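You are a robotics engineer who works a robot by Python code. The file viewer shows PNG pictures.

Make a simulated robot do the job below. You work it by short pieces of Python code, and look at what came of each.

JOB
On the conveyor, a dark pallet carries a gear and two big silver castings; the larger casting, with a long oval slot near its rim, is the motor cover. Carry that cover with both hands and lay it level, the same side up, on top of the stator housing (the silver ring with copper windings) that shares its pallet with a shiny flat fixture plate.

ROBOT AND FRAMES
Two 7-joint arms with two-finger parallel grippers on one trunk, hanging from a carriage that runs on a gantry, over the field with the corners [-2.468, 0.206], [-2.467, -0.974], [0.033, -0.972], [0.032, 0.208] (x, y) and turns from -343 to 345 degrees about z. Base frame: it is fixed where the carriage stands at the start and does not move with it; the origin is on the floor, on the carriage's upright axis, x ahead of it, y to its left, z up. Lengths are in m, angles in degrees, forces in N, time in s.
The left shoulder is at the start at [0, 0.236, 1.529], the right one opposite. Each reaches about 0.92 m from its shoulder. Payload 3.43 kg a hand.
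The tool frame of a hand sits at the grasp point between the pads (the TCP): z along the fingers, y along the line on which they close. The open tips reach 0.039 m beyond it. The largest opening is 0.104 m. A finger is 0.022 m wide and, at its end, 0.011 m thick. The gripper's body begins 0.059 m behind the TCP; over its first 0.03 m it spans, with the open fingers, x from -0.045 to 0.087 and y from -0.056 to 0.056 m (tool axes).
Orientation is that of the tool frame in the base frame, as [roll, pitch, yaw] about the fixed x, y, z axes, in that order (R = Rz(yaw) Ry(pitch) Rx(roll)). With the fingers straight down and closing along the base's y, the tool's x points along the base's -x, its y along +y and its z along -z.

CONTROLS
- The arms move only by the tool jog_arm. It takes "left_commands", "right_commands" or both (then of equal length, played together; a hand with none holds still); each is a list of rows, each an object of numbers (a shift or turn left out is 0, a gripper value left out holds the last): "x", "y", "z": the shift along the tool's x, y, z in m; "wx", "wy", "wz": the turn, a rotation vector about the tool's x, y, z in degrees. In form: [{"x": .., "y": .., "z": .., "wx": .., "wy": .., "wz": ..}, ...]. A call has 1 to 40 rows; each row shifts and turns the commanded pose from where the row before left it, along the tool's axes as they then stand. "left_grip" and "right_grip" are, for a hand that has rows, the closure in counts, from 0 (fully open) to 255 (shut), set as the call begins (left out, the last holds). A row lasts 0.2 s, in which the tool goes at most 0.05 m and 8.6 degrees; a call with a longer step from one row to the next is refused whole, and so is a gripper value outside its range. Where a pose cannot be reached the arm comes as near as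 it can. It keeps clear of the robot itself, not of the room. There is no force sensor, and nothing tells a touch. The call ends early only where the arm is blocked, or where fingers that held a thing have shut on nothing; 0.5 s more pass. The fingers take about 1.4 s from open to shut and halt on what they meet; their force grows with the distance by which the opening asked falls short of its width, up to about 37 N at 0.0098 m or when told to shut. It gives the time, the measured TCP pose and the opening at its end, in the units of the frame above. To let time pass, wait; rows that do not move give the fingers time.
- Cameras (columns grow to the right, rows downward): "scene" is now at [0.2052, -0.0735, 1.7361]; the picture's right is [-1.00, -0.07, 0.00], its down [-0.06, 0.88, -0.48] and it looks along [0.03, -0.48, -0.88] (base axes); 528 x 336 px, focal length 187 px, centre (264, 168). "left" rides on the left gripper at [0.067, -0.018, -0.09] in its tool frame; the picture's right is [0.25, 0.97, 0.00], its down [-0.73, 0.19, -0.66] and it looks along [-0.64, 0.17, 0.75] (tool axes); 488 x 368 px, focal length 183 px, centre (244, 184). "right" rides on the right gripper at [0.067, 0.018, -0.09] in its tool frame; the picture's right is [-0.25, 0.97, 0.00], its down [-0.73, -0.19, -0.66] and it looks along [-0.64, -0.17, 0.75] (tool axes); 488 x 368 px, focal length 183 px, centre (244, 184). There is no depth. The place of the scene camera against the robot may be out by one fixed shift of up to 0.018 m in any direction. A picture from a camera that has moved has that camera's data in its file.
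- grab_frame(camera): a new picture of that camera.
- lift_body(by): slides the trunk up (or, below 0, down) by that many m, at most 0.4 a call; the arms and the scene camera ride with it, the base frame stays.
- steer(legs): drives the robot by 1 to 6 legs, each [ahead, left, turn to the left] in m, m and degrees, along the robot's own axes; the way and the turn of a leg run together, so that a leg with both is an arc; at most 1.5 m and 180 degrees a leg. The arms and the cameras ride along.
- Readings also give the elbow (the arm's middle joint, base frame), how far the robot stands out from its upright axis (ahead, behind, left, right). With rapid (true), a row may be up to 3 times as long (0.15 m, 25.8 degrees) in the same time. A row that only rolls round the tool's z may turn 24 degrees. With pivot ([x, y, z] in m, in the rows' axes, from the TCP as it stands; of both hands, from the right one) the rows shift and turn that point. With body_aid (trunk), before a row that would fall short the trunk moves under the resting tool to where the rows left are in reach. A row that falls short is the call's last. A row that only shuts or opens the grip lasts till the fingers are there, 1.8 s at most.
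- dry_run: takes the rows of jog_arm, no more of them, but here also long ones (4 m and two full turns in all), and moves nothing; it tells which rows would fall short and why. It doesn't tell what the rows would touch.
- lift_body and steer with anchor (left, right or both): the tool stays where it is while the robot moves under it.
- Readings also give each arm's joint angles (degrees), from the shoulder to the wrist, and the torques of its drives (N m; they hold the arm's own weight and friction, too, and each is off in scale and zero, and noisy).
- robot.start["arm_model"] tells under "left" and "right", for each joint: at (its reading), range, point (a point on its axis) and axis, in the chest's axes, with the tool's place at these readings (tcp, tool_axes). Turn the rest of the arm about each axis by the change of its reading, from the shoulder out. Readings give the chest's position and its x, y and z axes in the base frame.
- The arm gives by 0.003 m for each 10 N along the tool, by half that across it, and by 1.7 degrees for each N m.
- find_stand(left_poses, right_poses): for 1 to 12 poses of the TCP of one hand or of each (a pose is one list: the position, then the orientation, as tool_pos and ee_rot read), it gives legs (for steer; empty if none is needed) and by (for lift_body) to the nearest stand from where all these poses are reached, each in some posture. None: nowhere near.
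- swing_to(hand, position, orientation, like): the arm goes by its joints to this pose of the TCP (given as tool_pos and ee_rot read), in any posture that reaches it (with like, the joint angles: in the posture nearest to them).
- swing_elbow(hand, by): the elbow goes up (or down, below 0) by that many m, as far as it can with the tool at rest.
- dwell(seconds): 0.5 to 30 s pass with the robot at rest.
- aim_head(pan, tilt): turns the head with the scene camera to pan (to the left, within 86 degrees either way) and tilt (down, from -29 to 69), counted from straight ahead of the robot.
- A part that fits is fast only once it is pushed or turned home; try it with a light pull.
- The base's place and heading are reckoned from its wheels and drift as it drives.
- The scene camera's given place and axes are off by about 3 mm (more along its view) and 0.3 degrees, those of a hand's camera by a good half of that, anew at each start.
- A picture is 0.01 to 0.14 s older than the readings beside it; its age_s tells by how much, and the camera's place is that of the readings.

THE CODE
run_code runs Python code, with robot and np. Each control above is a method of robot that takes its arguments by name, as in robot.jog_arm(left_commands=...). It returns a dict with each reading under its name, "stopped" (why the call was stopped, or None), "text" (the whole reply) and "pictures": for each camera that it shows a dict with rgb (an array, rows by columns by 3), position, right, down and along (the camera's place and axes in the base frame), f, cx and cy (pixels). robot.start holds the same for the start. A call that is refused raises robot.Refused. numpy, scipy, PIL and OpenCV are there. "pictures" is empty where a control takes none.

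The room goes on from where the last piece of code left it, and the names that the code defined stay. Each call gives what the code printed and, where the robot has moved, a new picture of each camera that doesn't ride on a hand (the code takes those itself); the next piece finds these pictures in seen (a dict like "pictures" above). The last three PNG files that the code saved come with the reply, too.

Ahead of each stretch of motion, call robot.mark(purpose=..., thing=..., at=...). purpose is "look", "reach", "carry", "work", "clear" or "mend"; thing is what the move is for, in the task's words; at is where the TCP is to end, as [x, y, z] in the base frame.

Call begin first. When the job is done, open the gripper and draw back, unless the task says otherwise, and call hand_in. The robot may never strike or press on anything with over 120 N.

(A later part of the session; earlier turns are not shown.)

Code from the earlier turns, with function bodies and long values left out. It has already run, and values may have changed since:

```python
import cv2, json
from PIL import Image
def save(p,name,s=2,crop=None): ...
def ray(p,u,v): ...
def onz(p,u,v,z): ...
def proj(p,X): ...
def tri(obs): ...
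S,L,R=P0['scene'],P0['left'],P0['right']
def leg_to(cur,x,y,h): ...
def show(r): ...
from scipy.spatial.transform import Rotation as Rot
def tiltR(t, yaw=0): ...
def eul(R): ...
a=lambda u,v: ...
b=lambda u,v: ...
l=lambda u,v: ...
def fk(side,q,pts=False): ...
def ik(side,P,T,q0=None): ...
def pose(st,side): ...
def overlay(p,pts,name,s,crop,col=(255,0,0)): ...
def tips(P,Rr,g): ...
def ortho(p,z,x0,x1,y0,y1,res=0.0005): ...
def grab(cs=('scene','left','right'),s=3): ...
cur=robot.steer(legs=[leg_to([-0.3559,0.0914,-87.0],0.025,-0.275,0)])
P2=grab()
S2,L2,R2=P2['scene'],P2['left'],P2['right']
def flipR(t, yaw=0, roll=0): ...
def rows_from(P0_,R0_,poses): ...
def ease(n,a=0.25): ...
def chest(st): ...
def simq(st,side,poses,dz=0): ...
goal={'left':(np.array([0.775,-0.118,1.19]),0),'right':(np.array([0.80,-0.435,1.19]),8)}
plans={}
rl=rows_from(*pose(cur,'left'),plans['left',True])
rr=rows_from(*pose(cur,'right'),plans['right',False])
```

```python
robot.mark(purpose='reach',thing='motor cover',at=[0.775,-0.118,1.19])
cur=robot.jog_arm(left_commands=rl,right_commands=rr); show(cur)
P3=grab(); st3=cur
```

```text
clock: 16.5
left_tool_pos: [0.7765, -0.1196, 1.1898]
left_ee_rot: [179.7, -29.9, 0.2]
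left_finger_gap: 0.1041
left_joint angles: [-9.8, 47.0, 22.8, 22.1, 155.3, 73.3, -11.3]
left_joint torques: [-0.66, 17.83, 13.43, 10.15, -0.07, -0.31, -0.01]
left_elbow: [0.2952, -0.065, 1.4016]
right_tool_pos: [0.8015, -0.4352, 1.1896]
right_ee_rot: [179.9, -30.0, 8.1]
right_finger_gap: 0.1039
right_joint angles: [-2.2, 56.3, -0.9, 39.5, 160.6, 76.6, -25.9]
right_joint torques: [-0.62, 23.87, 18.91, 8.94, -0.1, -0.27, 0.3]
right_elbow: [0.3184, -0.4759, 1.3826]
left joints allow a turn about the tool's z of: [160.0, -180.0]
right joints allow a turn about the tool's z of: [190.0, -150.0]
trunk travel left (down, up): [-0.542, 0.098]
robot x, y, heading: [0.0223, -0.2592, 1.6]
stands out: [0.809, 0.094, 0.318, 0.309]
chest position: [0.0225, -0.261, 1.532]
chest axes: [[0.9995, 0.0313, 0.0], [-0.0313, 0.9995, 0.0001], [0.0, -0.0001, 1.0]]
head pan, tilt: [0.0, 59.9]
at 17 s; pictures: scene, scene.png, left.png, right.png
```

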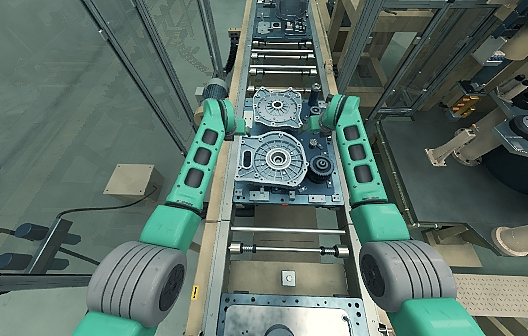

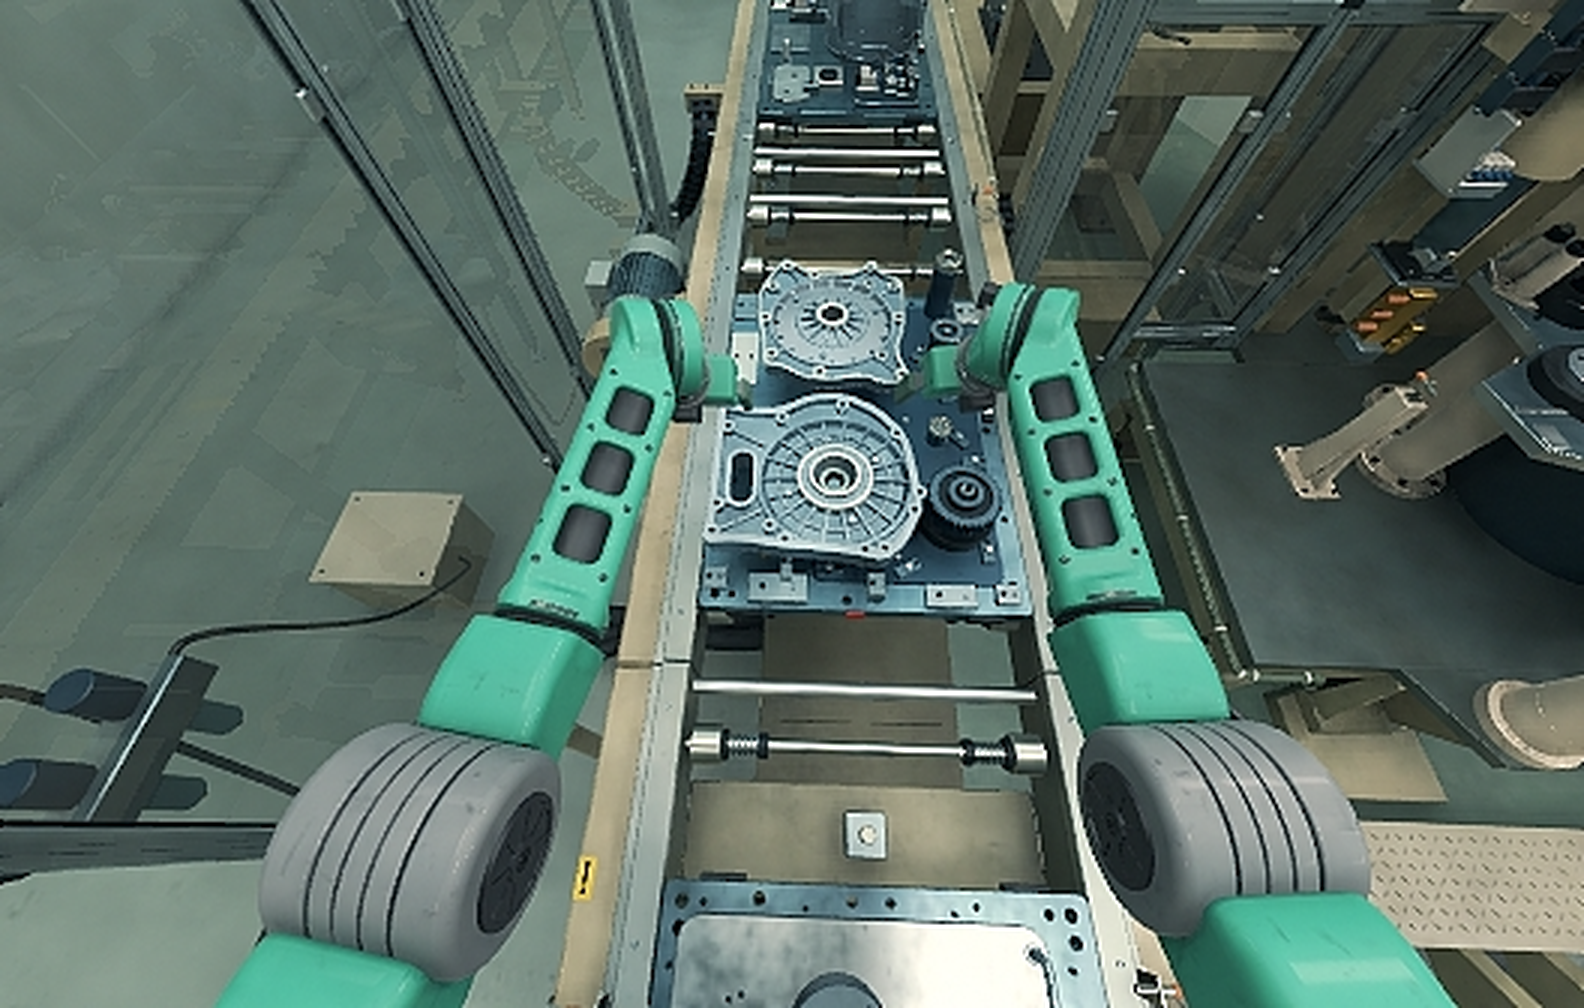

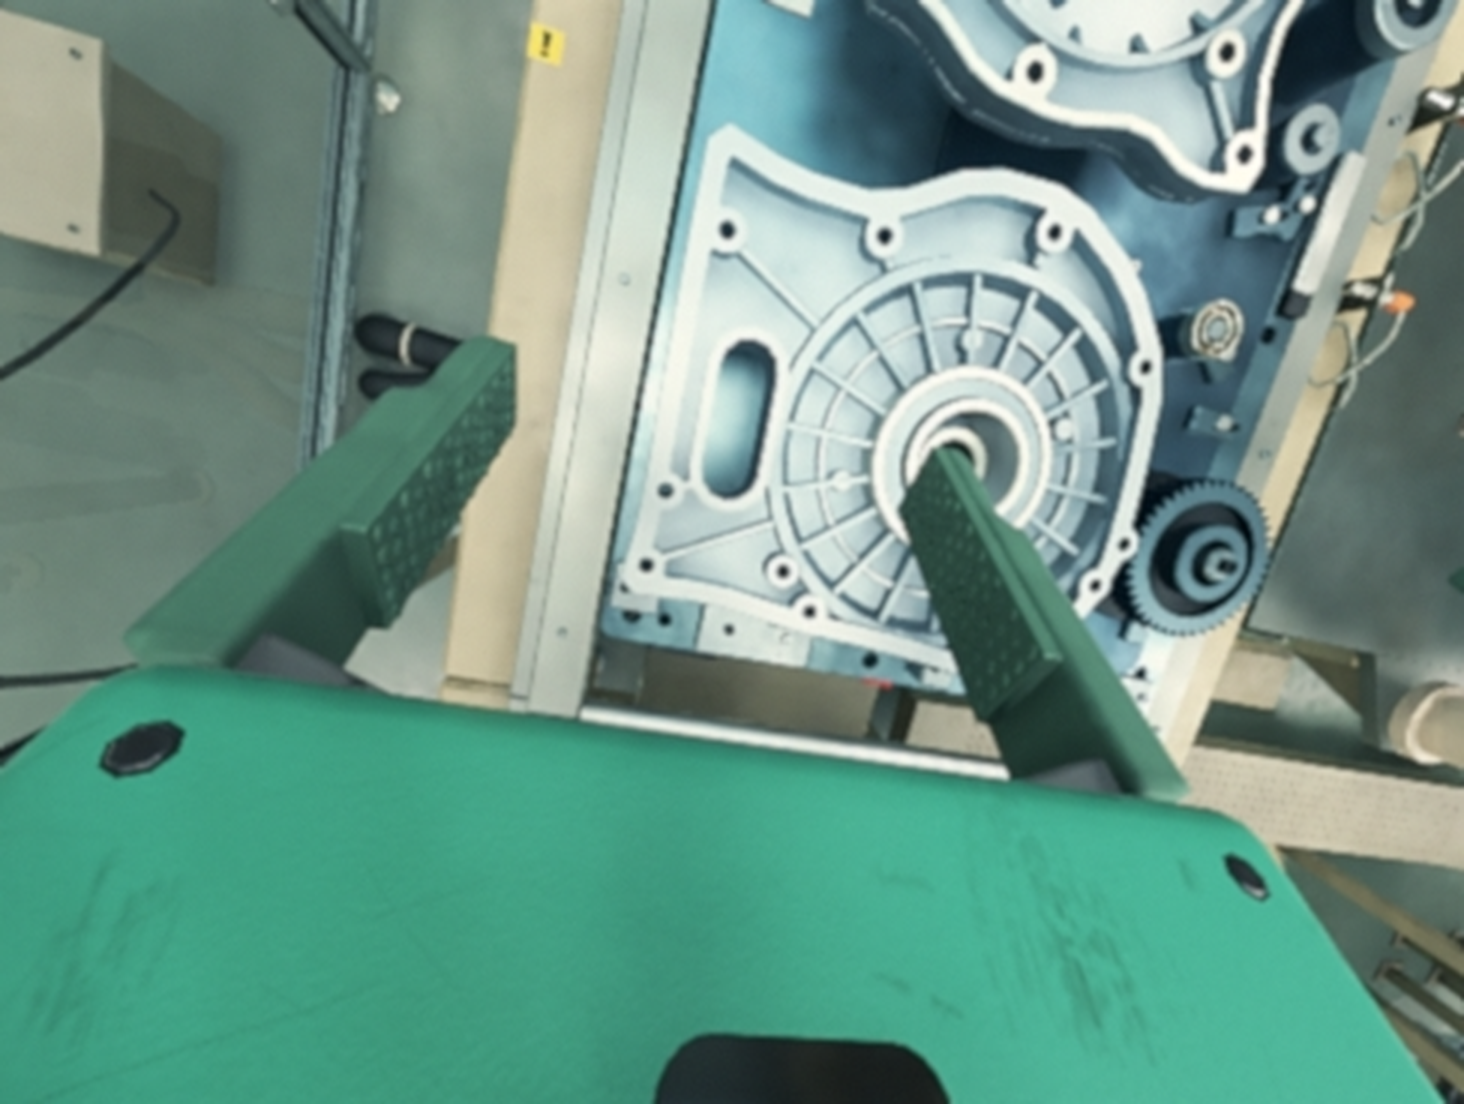

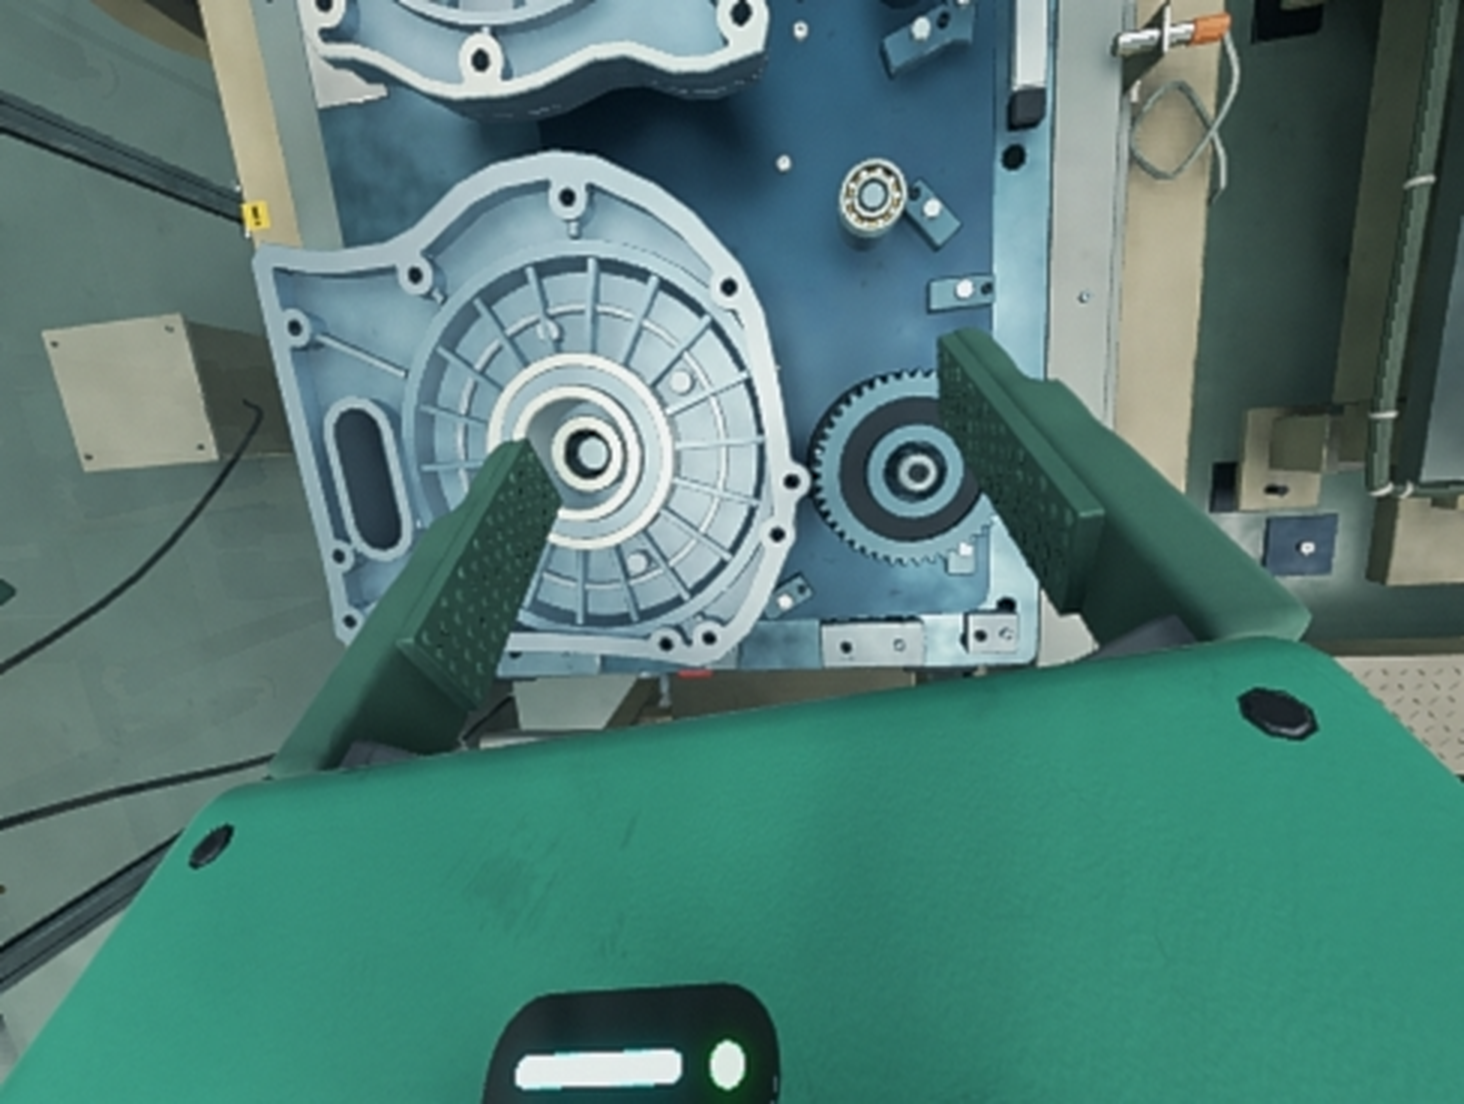

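```python
S3,L3,R3=P3['scene'],P3['left'],P3['right']
def dark(p,u,v,r=3.2):
    g=p['rgb'].astype(float).mean(2)
    for _ in range(4):
        ys,xs=np.mgrid[int(v)-8:int(v)+9,int(u)-8:int(u)+9]; m=(xs+.5-u)**2+(ys+.5-v)**2<r*r
        val=g[ys,xs]; th=(val[m].min()+val[m].max())/2; w=np.clip(th-val,0,None)*m
        u,v=((xs+.5)*w).sum()/w.sum(),((ys+.5)*w).sum()/w.sum()
    return p,u,v
H={}
for n,(a_,b_) in dict(h1=((728,230),(295,328)),h2=((885,235),(415,275)),h3=((1054,232),(567,197)),h4=((1145,367),(729,287)),h5=((1125,543),(792,481)),h6=((1095,584),(777,534)),h7=((666,491),(339,555)),h8=((646,565),(349,622))).items():
    X,e=tri([dark(L3,a_[0]/3,a_[1]/3),dark(R3,b_[0]/3,b_[1]/3)]); H[n]=X; print(n,X,e)
for n,(a_,b_) in dict(gearc=((1222,566),(917,472)),brg=((1217,328),(873,194)),dimple=((972,341),(547,331)),dimple2=((1063,429),(681,382)),ribend=((812,327),(405,374)),ribstart=((742,252),(318,338)),slottop=((748,333),(352,402)),pal=((1268,334),(1014,157))).items():
    print(n,tri([(L3,a_[0]/3,a_[1]/3),(R3,b_[0]/3,b_[1]/3)]))
zt=np.mean([h[2] for h in H.values()])
Image.fromarray(ortho(L3,zt,0.63,1.02,-0.6,-0.06,0.0004)).save('a.png')
Image.fromarray(ortho(R3,zt,0.63,1.02,-0.6,-0.06,0.0004)).save('b.png')
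```

```text
h1 [ 0.9169 -0.1167  0.9478] [array([ 0.2, -1.4]), array([0.6, 1.1])]
h2 [ 0.9388 -0.2113  0.9485] [array([ 0.3, -1.2]), array([0.5, 1.1])]
h3 [ 0.9698 -0.3194  0.9494] [array([ 0.4, -0.9]), array([0.3, 1. ])]
h4 [ 0.9081 -0.4127  0.9509] [array([ 0.4, -0.8]), array([0.1, 1. ])]
h5 [ 0.7895 -0.4428  0.9511] [array([ 0.2, -1. ]), array([0.1, 1.1])]
h6 [ 0.7559 -0.4315  0.9509] [array([ 0.2, -1. ]), array([0.1, 1.1])]
h7 [ 0.7587 -0.1114  0.9491] [array([ 0.2, -1.4]), array([0.2, 1.2])]
h8 [ 0.7091 -0.1086  0.9499] [array([ 0.2, -1.3]), array([0.1, 1.1])]
gearc (array([ 0.7903, -0.5171,  0.9616]), [array([ 0.3, -1.1]), array([0.1, 1.3])])
brg (array([ 0.9656, -0.5041,  0.9027]), [array([ 0.3, -0.5]), array([0. , 0.7])])
dimple (array([ 0.8977, -0.2904,  0.9398]), [array([ 0.4, -1.2]), array([0.3, 1.2])])
dimple2 (array([ 0.858 , -0.3755,  0.9394]), [array([ 0.3, -0.9]), array([0.2, 0.9])])
ribend (array([ 0.8809, -0.1825,  0.9368]), [array([ 0.4, -1.6]), array([0.6, 1.4])])
ribstart (array([ 0.9096, -0.1281,  0.9431]), [array([ 0.3, -1.5]), array([0.6, 1.2])])
slottop (array([ 0.8658, -0.1423,  0.9419]), [array([ 0.3, -1.5]), array([0.5, 1.2])])
pal (array([ 0.9949, -0.6061,  0.8532]), [array([ 0.2, -0.4]), array([-0. ,  0.5])])
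at 17 s; pictures: a.png, b.png
```

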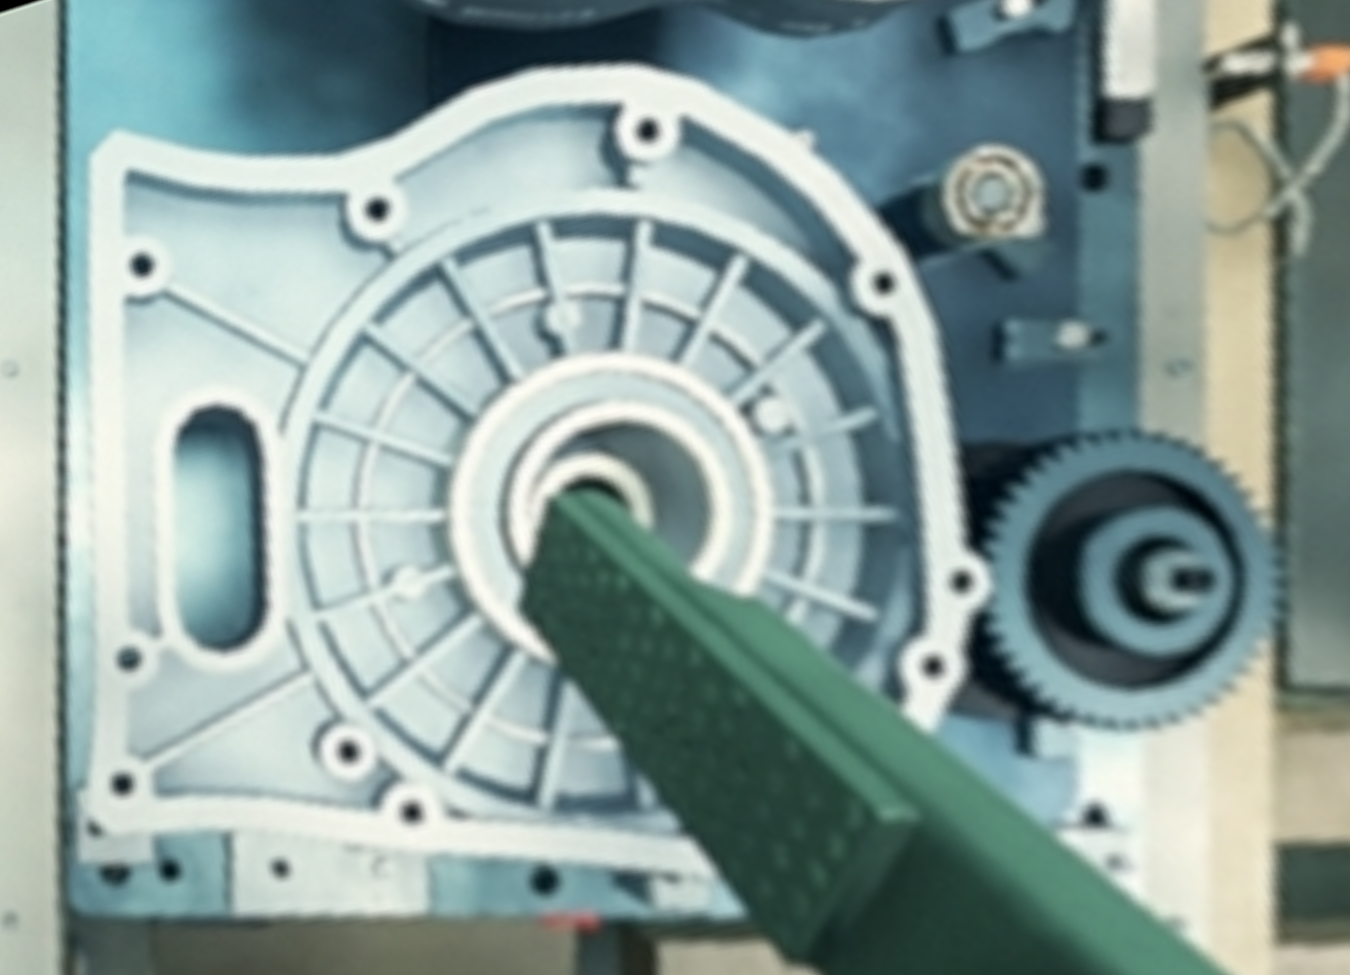

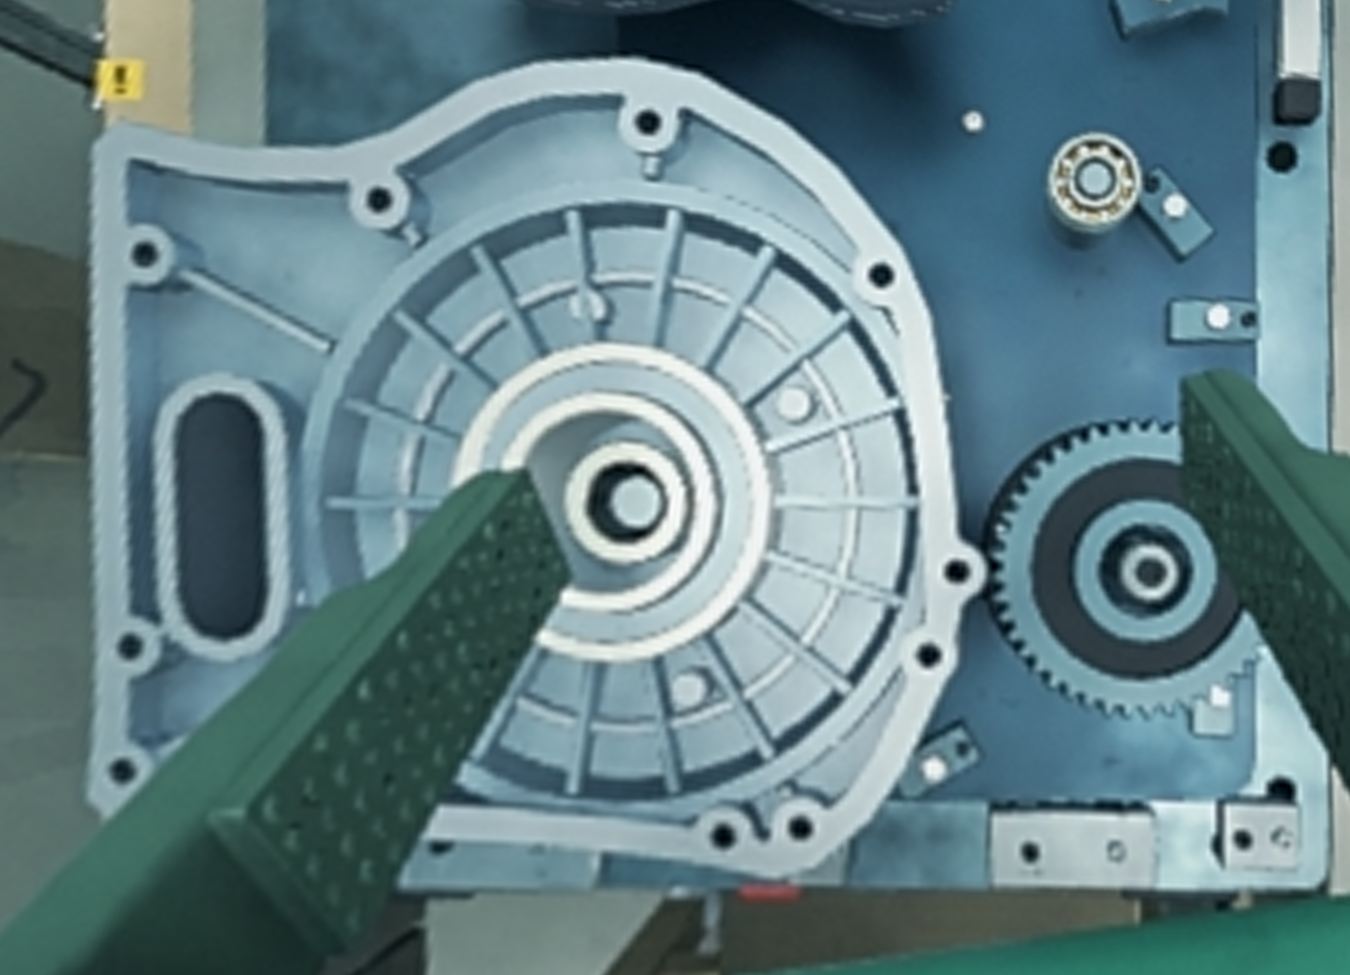

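```python
robot.mark(purpose='reach',thing='motor cover',at=[0.776,-0.119,1.05])
cur=robot.lift_body(by=-0.14); show(cur)
P4=grab(); st4=cur
```

```text
clock: 19.9
left_tool_pos: [0.7757, -0.1182, 1.0517]
left_ee_rot: [179.7, -29.9, 0.2]
left_finger_gap: 0.1041
left_joint angles: [-9.8, 47.1, 22.1, 22.8, 155.2, 73.4, -11.3]
left_joint torques: [-0.8, 17.77, 13.19, 10.39, -0.08, -0.37, -0.04]
left_elbow: [0.2951, -0.0657, 1.26]
right_tool_pos: [0.8013, -0.4347, 1.051]
right_ee_rot: [179.9, -30.1, 8.0]
right_finger_gap: 0.1039
right_joint angles: [-2.3, 56.3, -1.0, 39.3, 160.7, 76.2, -25.7]
right_joint torques: [-1.1, 23.5, 19.14, 8.89, -0.06, -0.47, 0.33]
right_elbow: [0.3163, -0.4744, 1.2448]
trunk travel left (down, up): [-0.402, 0.238]
robot x, y, heading: [0.0223, -0.2593, 1.6]
stands out: [0.809, 0.094, 0.318, 0.31]
chest position: [0.0216, -0.2607, 1.393]
chest axes: [[0.9995, 0.0313, 0.0001], [-0.0313, 0.9995, 0.0], [-0.0001, 0.0, 1.0]]
head pan, tilt: [0.0, 59.9]
at 20 s; pictures: scene, scene.png, left.png, right.png
```

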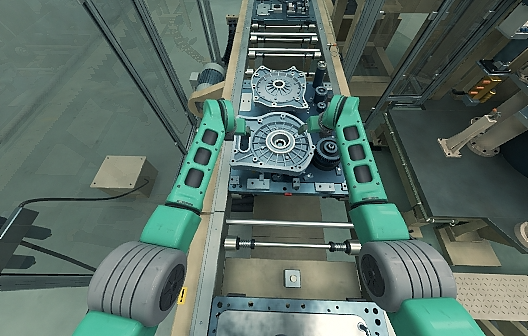

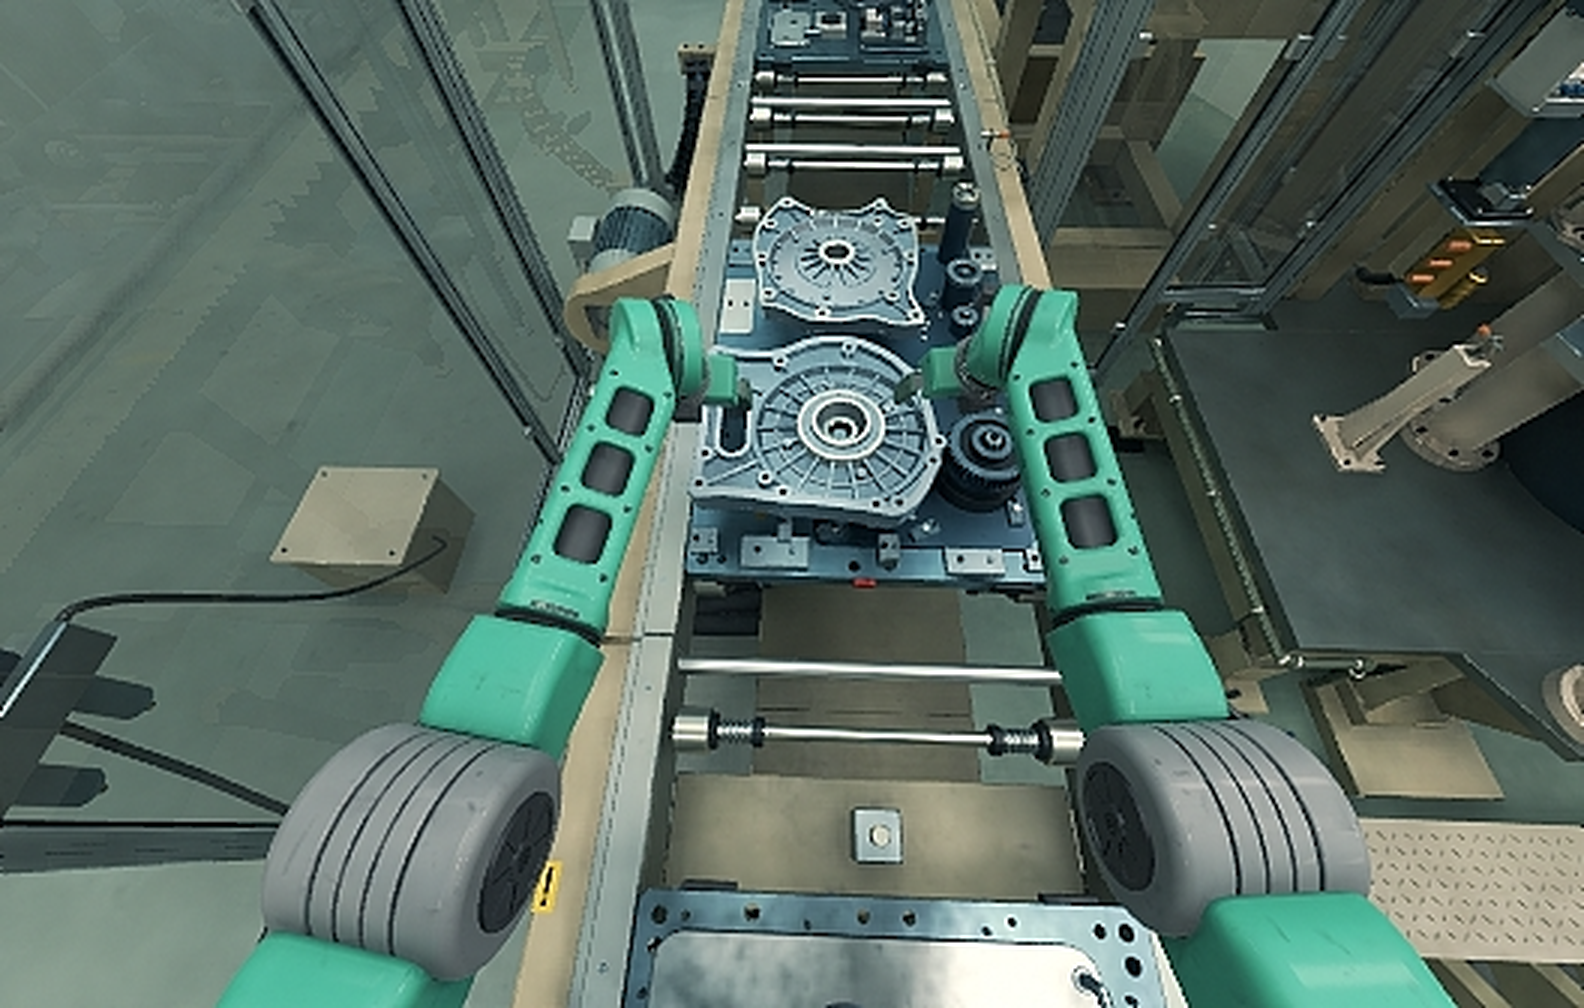

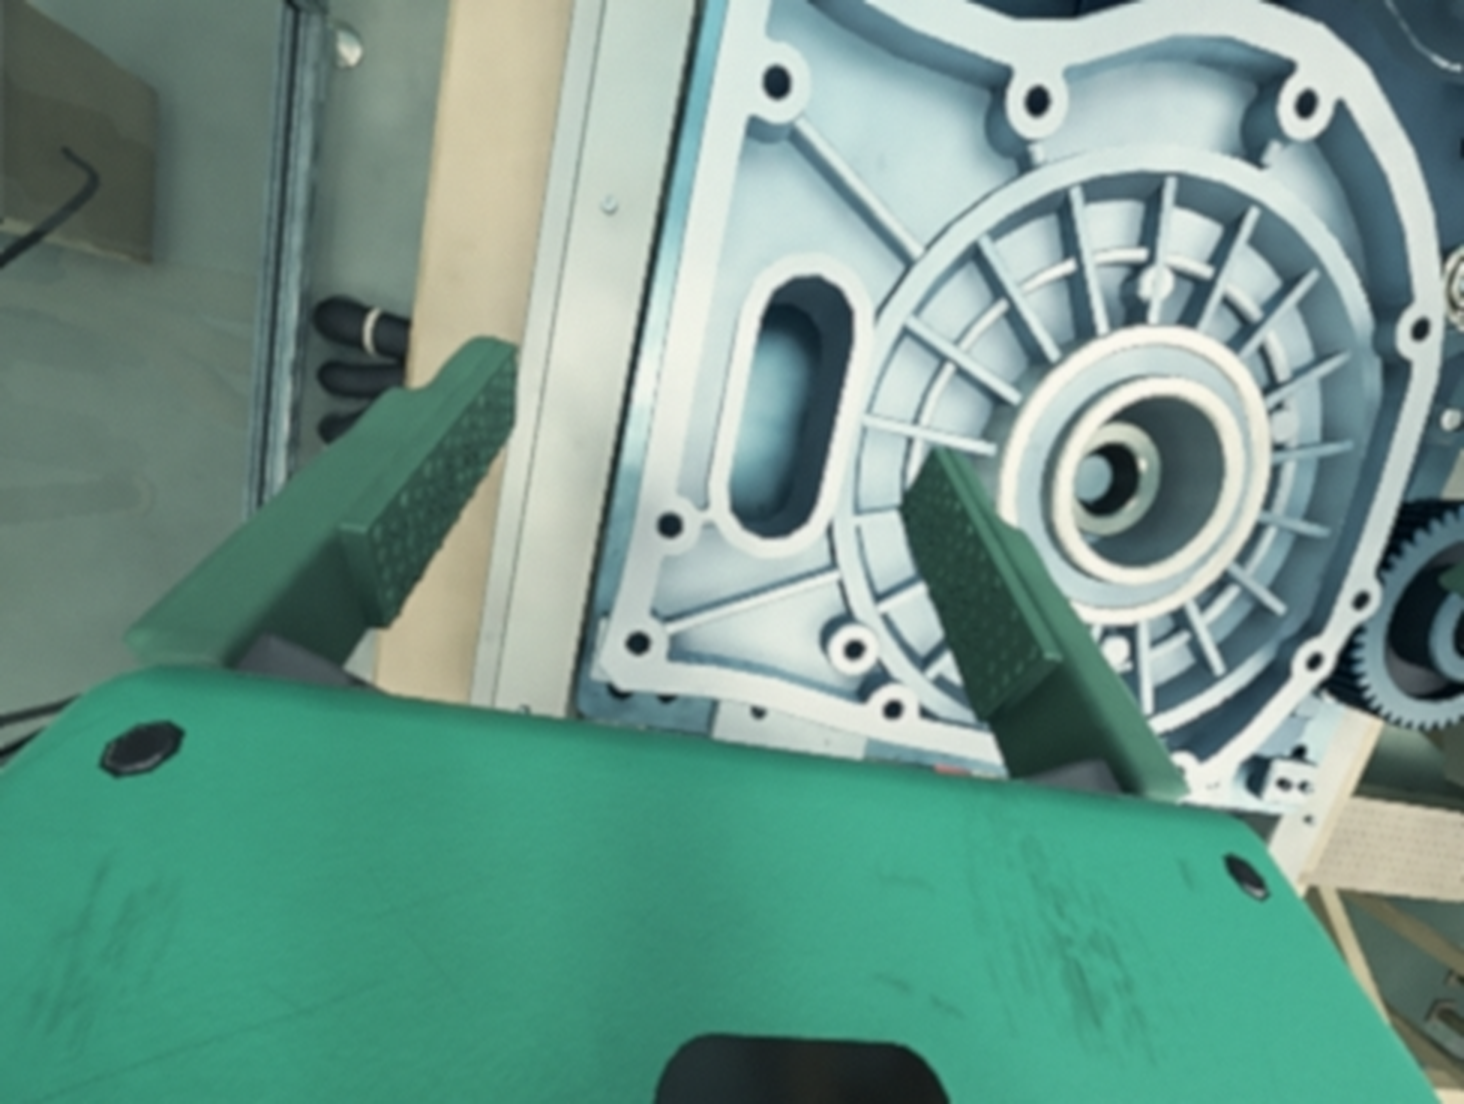

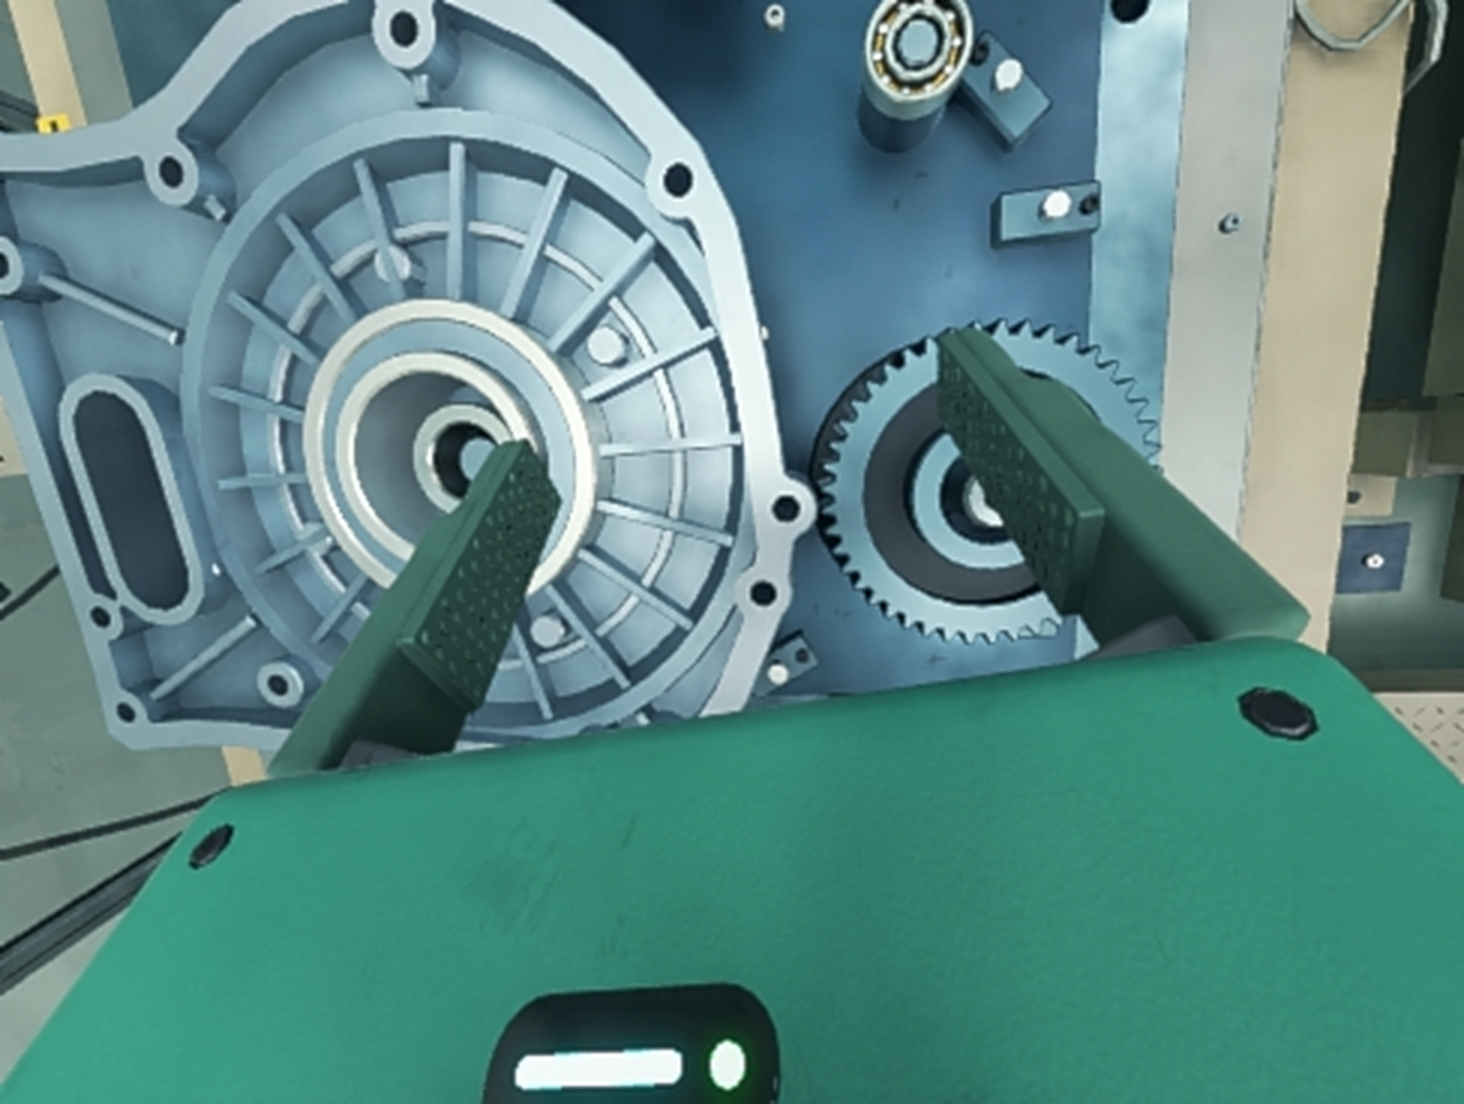

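```python
S4,L4,R4=P4['scene'],P4['left'],P4['right']
H4={}
for n,(a_,b_) in dict(h2=((1038,100),(171,172)),h3=((1306,103),(403,27)),h4=((1420,329),(678,180)),h5=((1361,599),(786,509)),h6=((1315,661),(762,594)),h7=((670,525),(102,617)),h8=((638,643),(126,712)),h9=((854,650),(277,685))).items():
    oa,ob=dark(L4,a_[0]/3,a_[1]/3,6),dark(R4,b_[0]/3,b_[1]/3,5.5 if n in('h2','h3','h4','h5','h6') else 4)
    X,e=tri([oa,ob]); H4[n]=X; print(n,X,e,onz(*oa,0.95),onz(*ob,0.95))
for n,(a_,b_) in dict(rib0=((1326,531),(740,439)),rib20=((1351,445),(715,331)),rib40=((1346,358),(651,238)),rib60=((1314,273),(560,171)),rib80=((1254,210),(457,144)),rib100=((1171,178),(360,162)),rib120=((1076,188),(281,216)),dimple=((1155,283),(392,264))).items():
    print(n,tri([(L4,a_[0]/3,a_[1]/3),(R4,b_[0]/3,b_[1]/3)]))
def gortho(p,z,x0,x1,y0,y1,res=0.0002,step=0.01):
    im=ortho(p,z,x0,x1,y0,y1,res).copy(); ov=im.copy()
    for x in np.arange(np.ceil(x0/step)*step,x1,step):
        v=int((x1-x)/res); cv2.line(ov,(0,v),(im.shape[1],v),(255,0,0),1)
    for y in np.arange(np.ceil(y0/step)*step,y1,step):
        u=int((y1-y)/res); cv2.line(ov,(u,0),(u,im.shape[0]),(255,0,0),1)
    im=cv2.addWeighted(im,.75,ov,.25,0)
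    for x in np.arange(np.ceil(x0/step)*step,x1,step): cv2.putText(im,'%.2f'%x,(0,int((x1-x)/res)),0,.4,(255,255,0),1)
    for y in np.arange(np.ceil(y0/step)*step,y1,step): cv2.putText(im,'%.2f'%y,(int((y1-y)/res)-20,12),0,.38,(255,255,0),1)
    return im
Image.fromarray(np.hstack([gortho(L4,.95,.74,.93,-.2,-.06),gortho(R4,.95,.74,.93,-.51,-.36)])).save('a.png')
Image.fromarray(np.hstack([gortho(R4,.95,.74,.93,-.24,-.08),gortho(L4,.95,.74,.93,-.48,-.34)])).save('b.png')
print(L4['position'],R4['position'])
poly=np.array([(95,145),(115,122),(200,140),(290,150),(360,145),(480,82),(540,62),(630,56),(700,72),(810,135),(900,250),(935,320),(960,540),(957,660),(890,800),(820,865),(780,875),(430,835),(250,805),(115,815),(88,795)])
pw=np.c_[1.02-poly[:,1]*.0004,-.06-poly[:,0]*.0004]
m=cv2.moments(pw.astype('f4')*1000); print('centroid',m['m10']/m['m00'],m['m01']/m['m00'],m['m00'])
save(R,'c.png',8,(300,150,488,240))
```

```text
h2 [ 0.9391 -0.2121  0.9495] [array([ 0.6, -1.3]), array([0.9, 1.2])] [ 0.9374 -0.2116  0.95  ] [ 0.9401 -0.2119  0.95  ]
h3 [ 0.9695 -0.3199  0.9506] [array([ 0.7, -0.9]), array([0.5, 1.1])] [ 0.9689 -0.3201  0.95  ] [ 0.9711 -0.3191  0.95  ]
h4 [ 0.9081 -0.4128  0.9517] [array([ 0.8, -1. ]), array([0.3, 1.4])] [ 0.9077 -0.4147  0.95  ] [ 0.9102 -0.4123  0.95  ]
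h5 [ 0.7899 -0.4429  0.9514] [array([ 0.3, -1.4]), array([0.2, 1.8])] [ 0.7878 -0.4458  0.95  ] [ 0.7919 -0.4427  0.95  ]
h6 [ 0.7564 -0.4317  0.9511] [array([ 0. , -1.6]), array([0.2, 1.9])] [ 0.754  -0.4345  0.95  ] [ 0.7585 -0.4315  0.95  ]
h7 [ 0.7591 -0.1118  0.9493] [array([ 0.2, -1.9]), array([0.3, 1.5])] [ 0.757  -0.1119  0.95  ] [ 0.7616 -0.1133  0.95  ]
h8 [ 0.7094 -0.1089  0.9499] [array([ 0.2, -1.8]), array([-0.1,  1.5])] [ 0.7071 -0.1091  0.95  ] [ 0.7119 -0.1102  0.95  ]
h9 [ 0.7222 -0.1995  0.95  ] [array([ 0.1, -1.8]), array([-0. ,  1.6])] [ 0.7198 -0.2     0.95  ] [ 0.7246 -0.2002  0.95  ]
rib0 (array([ 0.8183, -0.4258,  0.9388]), [array([ 0.4, -1. ]), array([0.2, 1.2])])
rib20 (array([ 0.8595, -0.4195,  0.9392]), [array([ 0.7, -1.2]), array([0.3, 1.6])])
rib40 (array([ 0.8949, -0.3981,  0.9393]), [array([ 1.1, -1.4]), array([0.4, 1.9])])
rib60 (array([ 0.9229, -0.3656,  0.9387]), [array([ 0.9, -1.1]), array([0.5, 1.5])])
rib80 (array([ 0.9378, -0.326 ,  0.9385]), [array([ 0.8, -1.2]), array([0.6, 1.4])])
rib100 (array([ 0.9381, -0.2839,  0.9379]), [array([ 0.5, -0.8]), array([0.5, 0.9])])
rib120 (array([ 0.9235, -0.2444,  0.9379]), [array([ 0.5, -1.1]), array([0.7, 1.1])])
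dimple (array([ 0.8989, -0.2909,  0.9398]), [array([ 0.7, -1.2]), array([0.6, 1.3])])
[ 0.7895 -0.1009  1.1632] [ 0.818  -0.4501  1.1613]
centroid 828.9744424770911 -266.9976156757699 96653.59739685059
at 20 s; pictures: a.png, b.png, c.png
```

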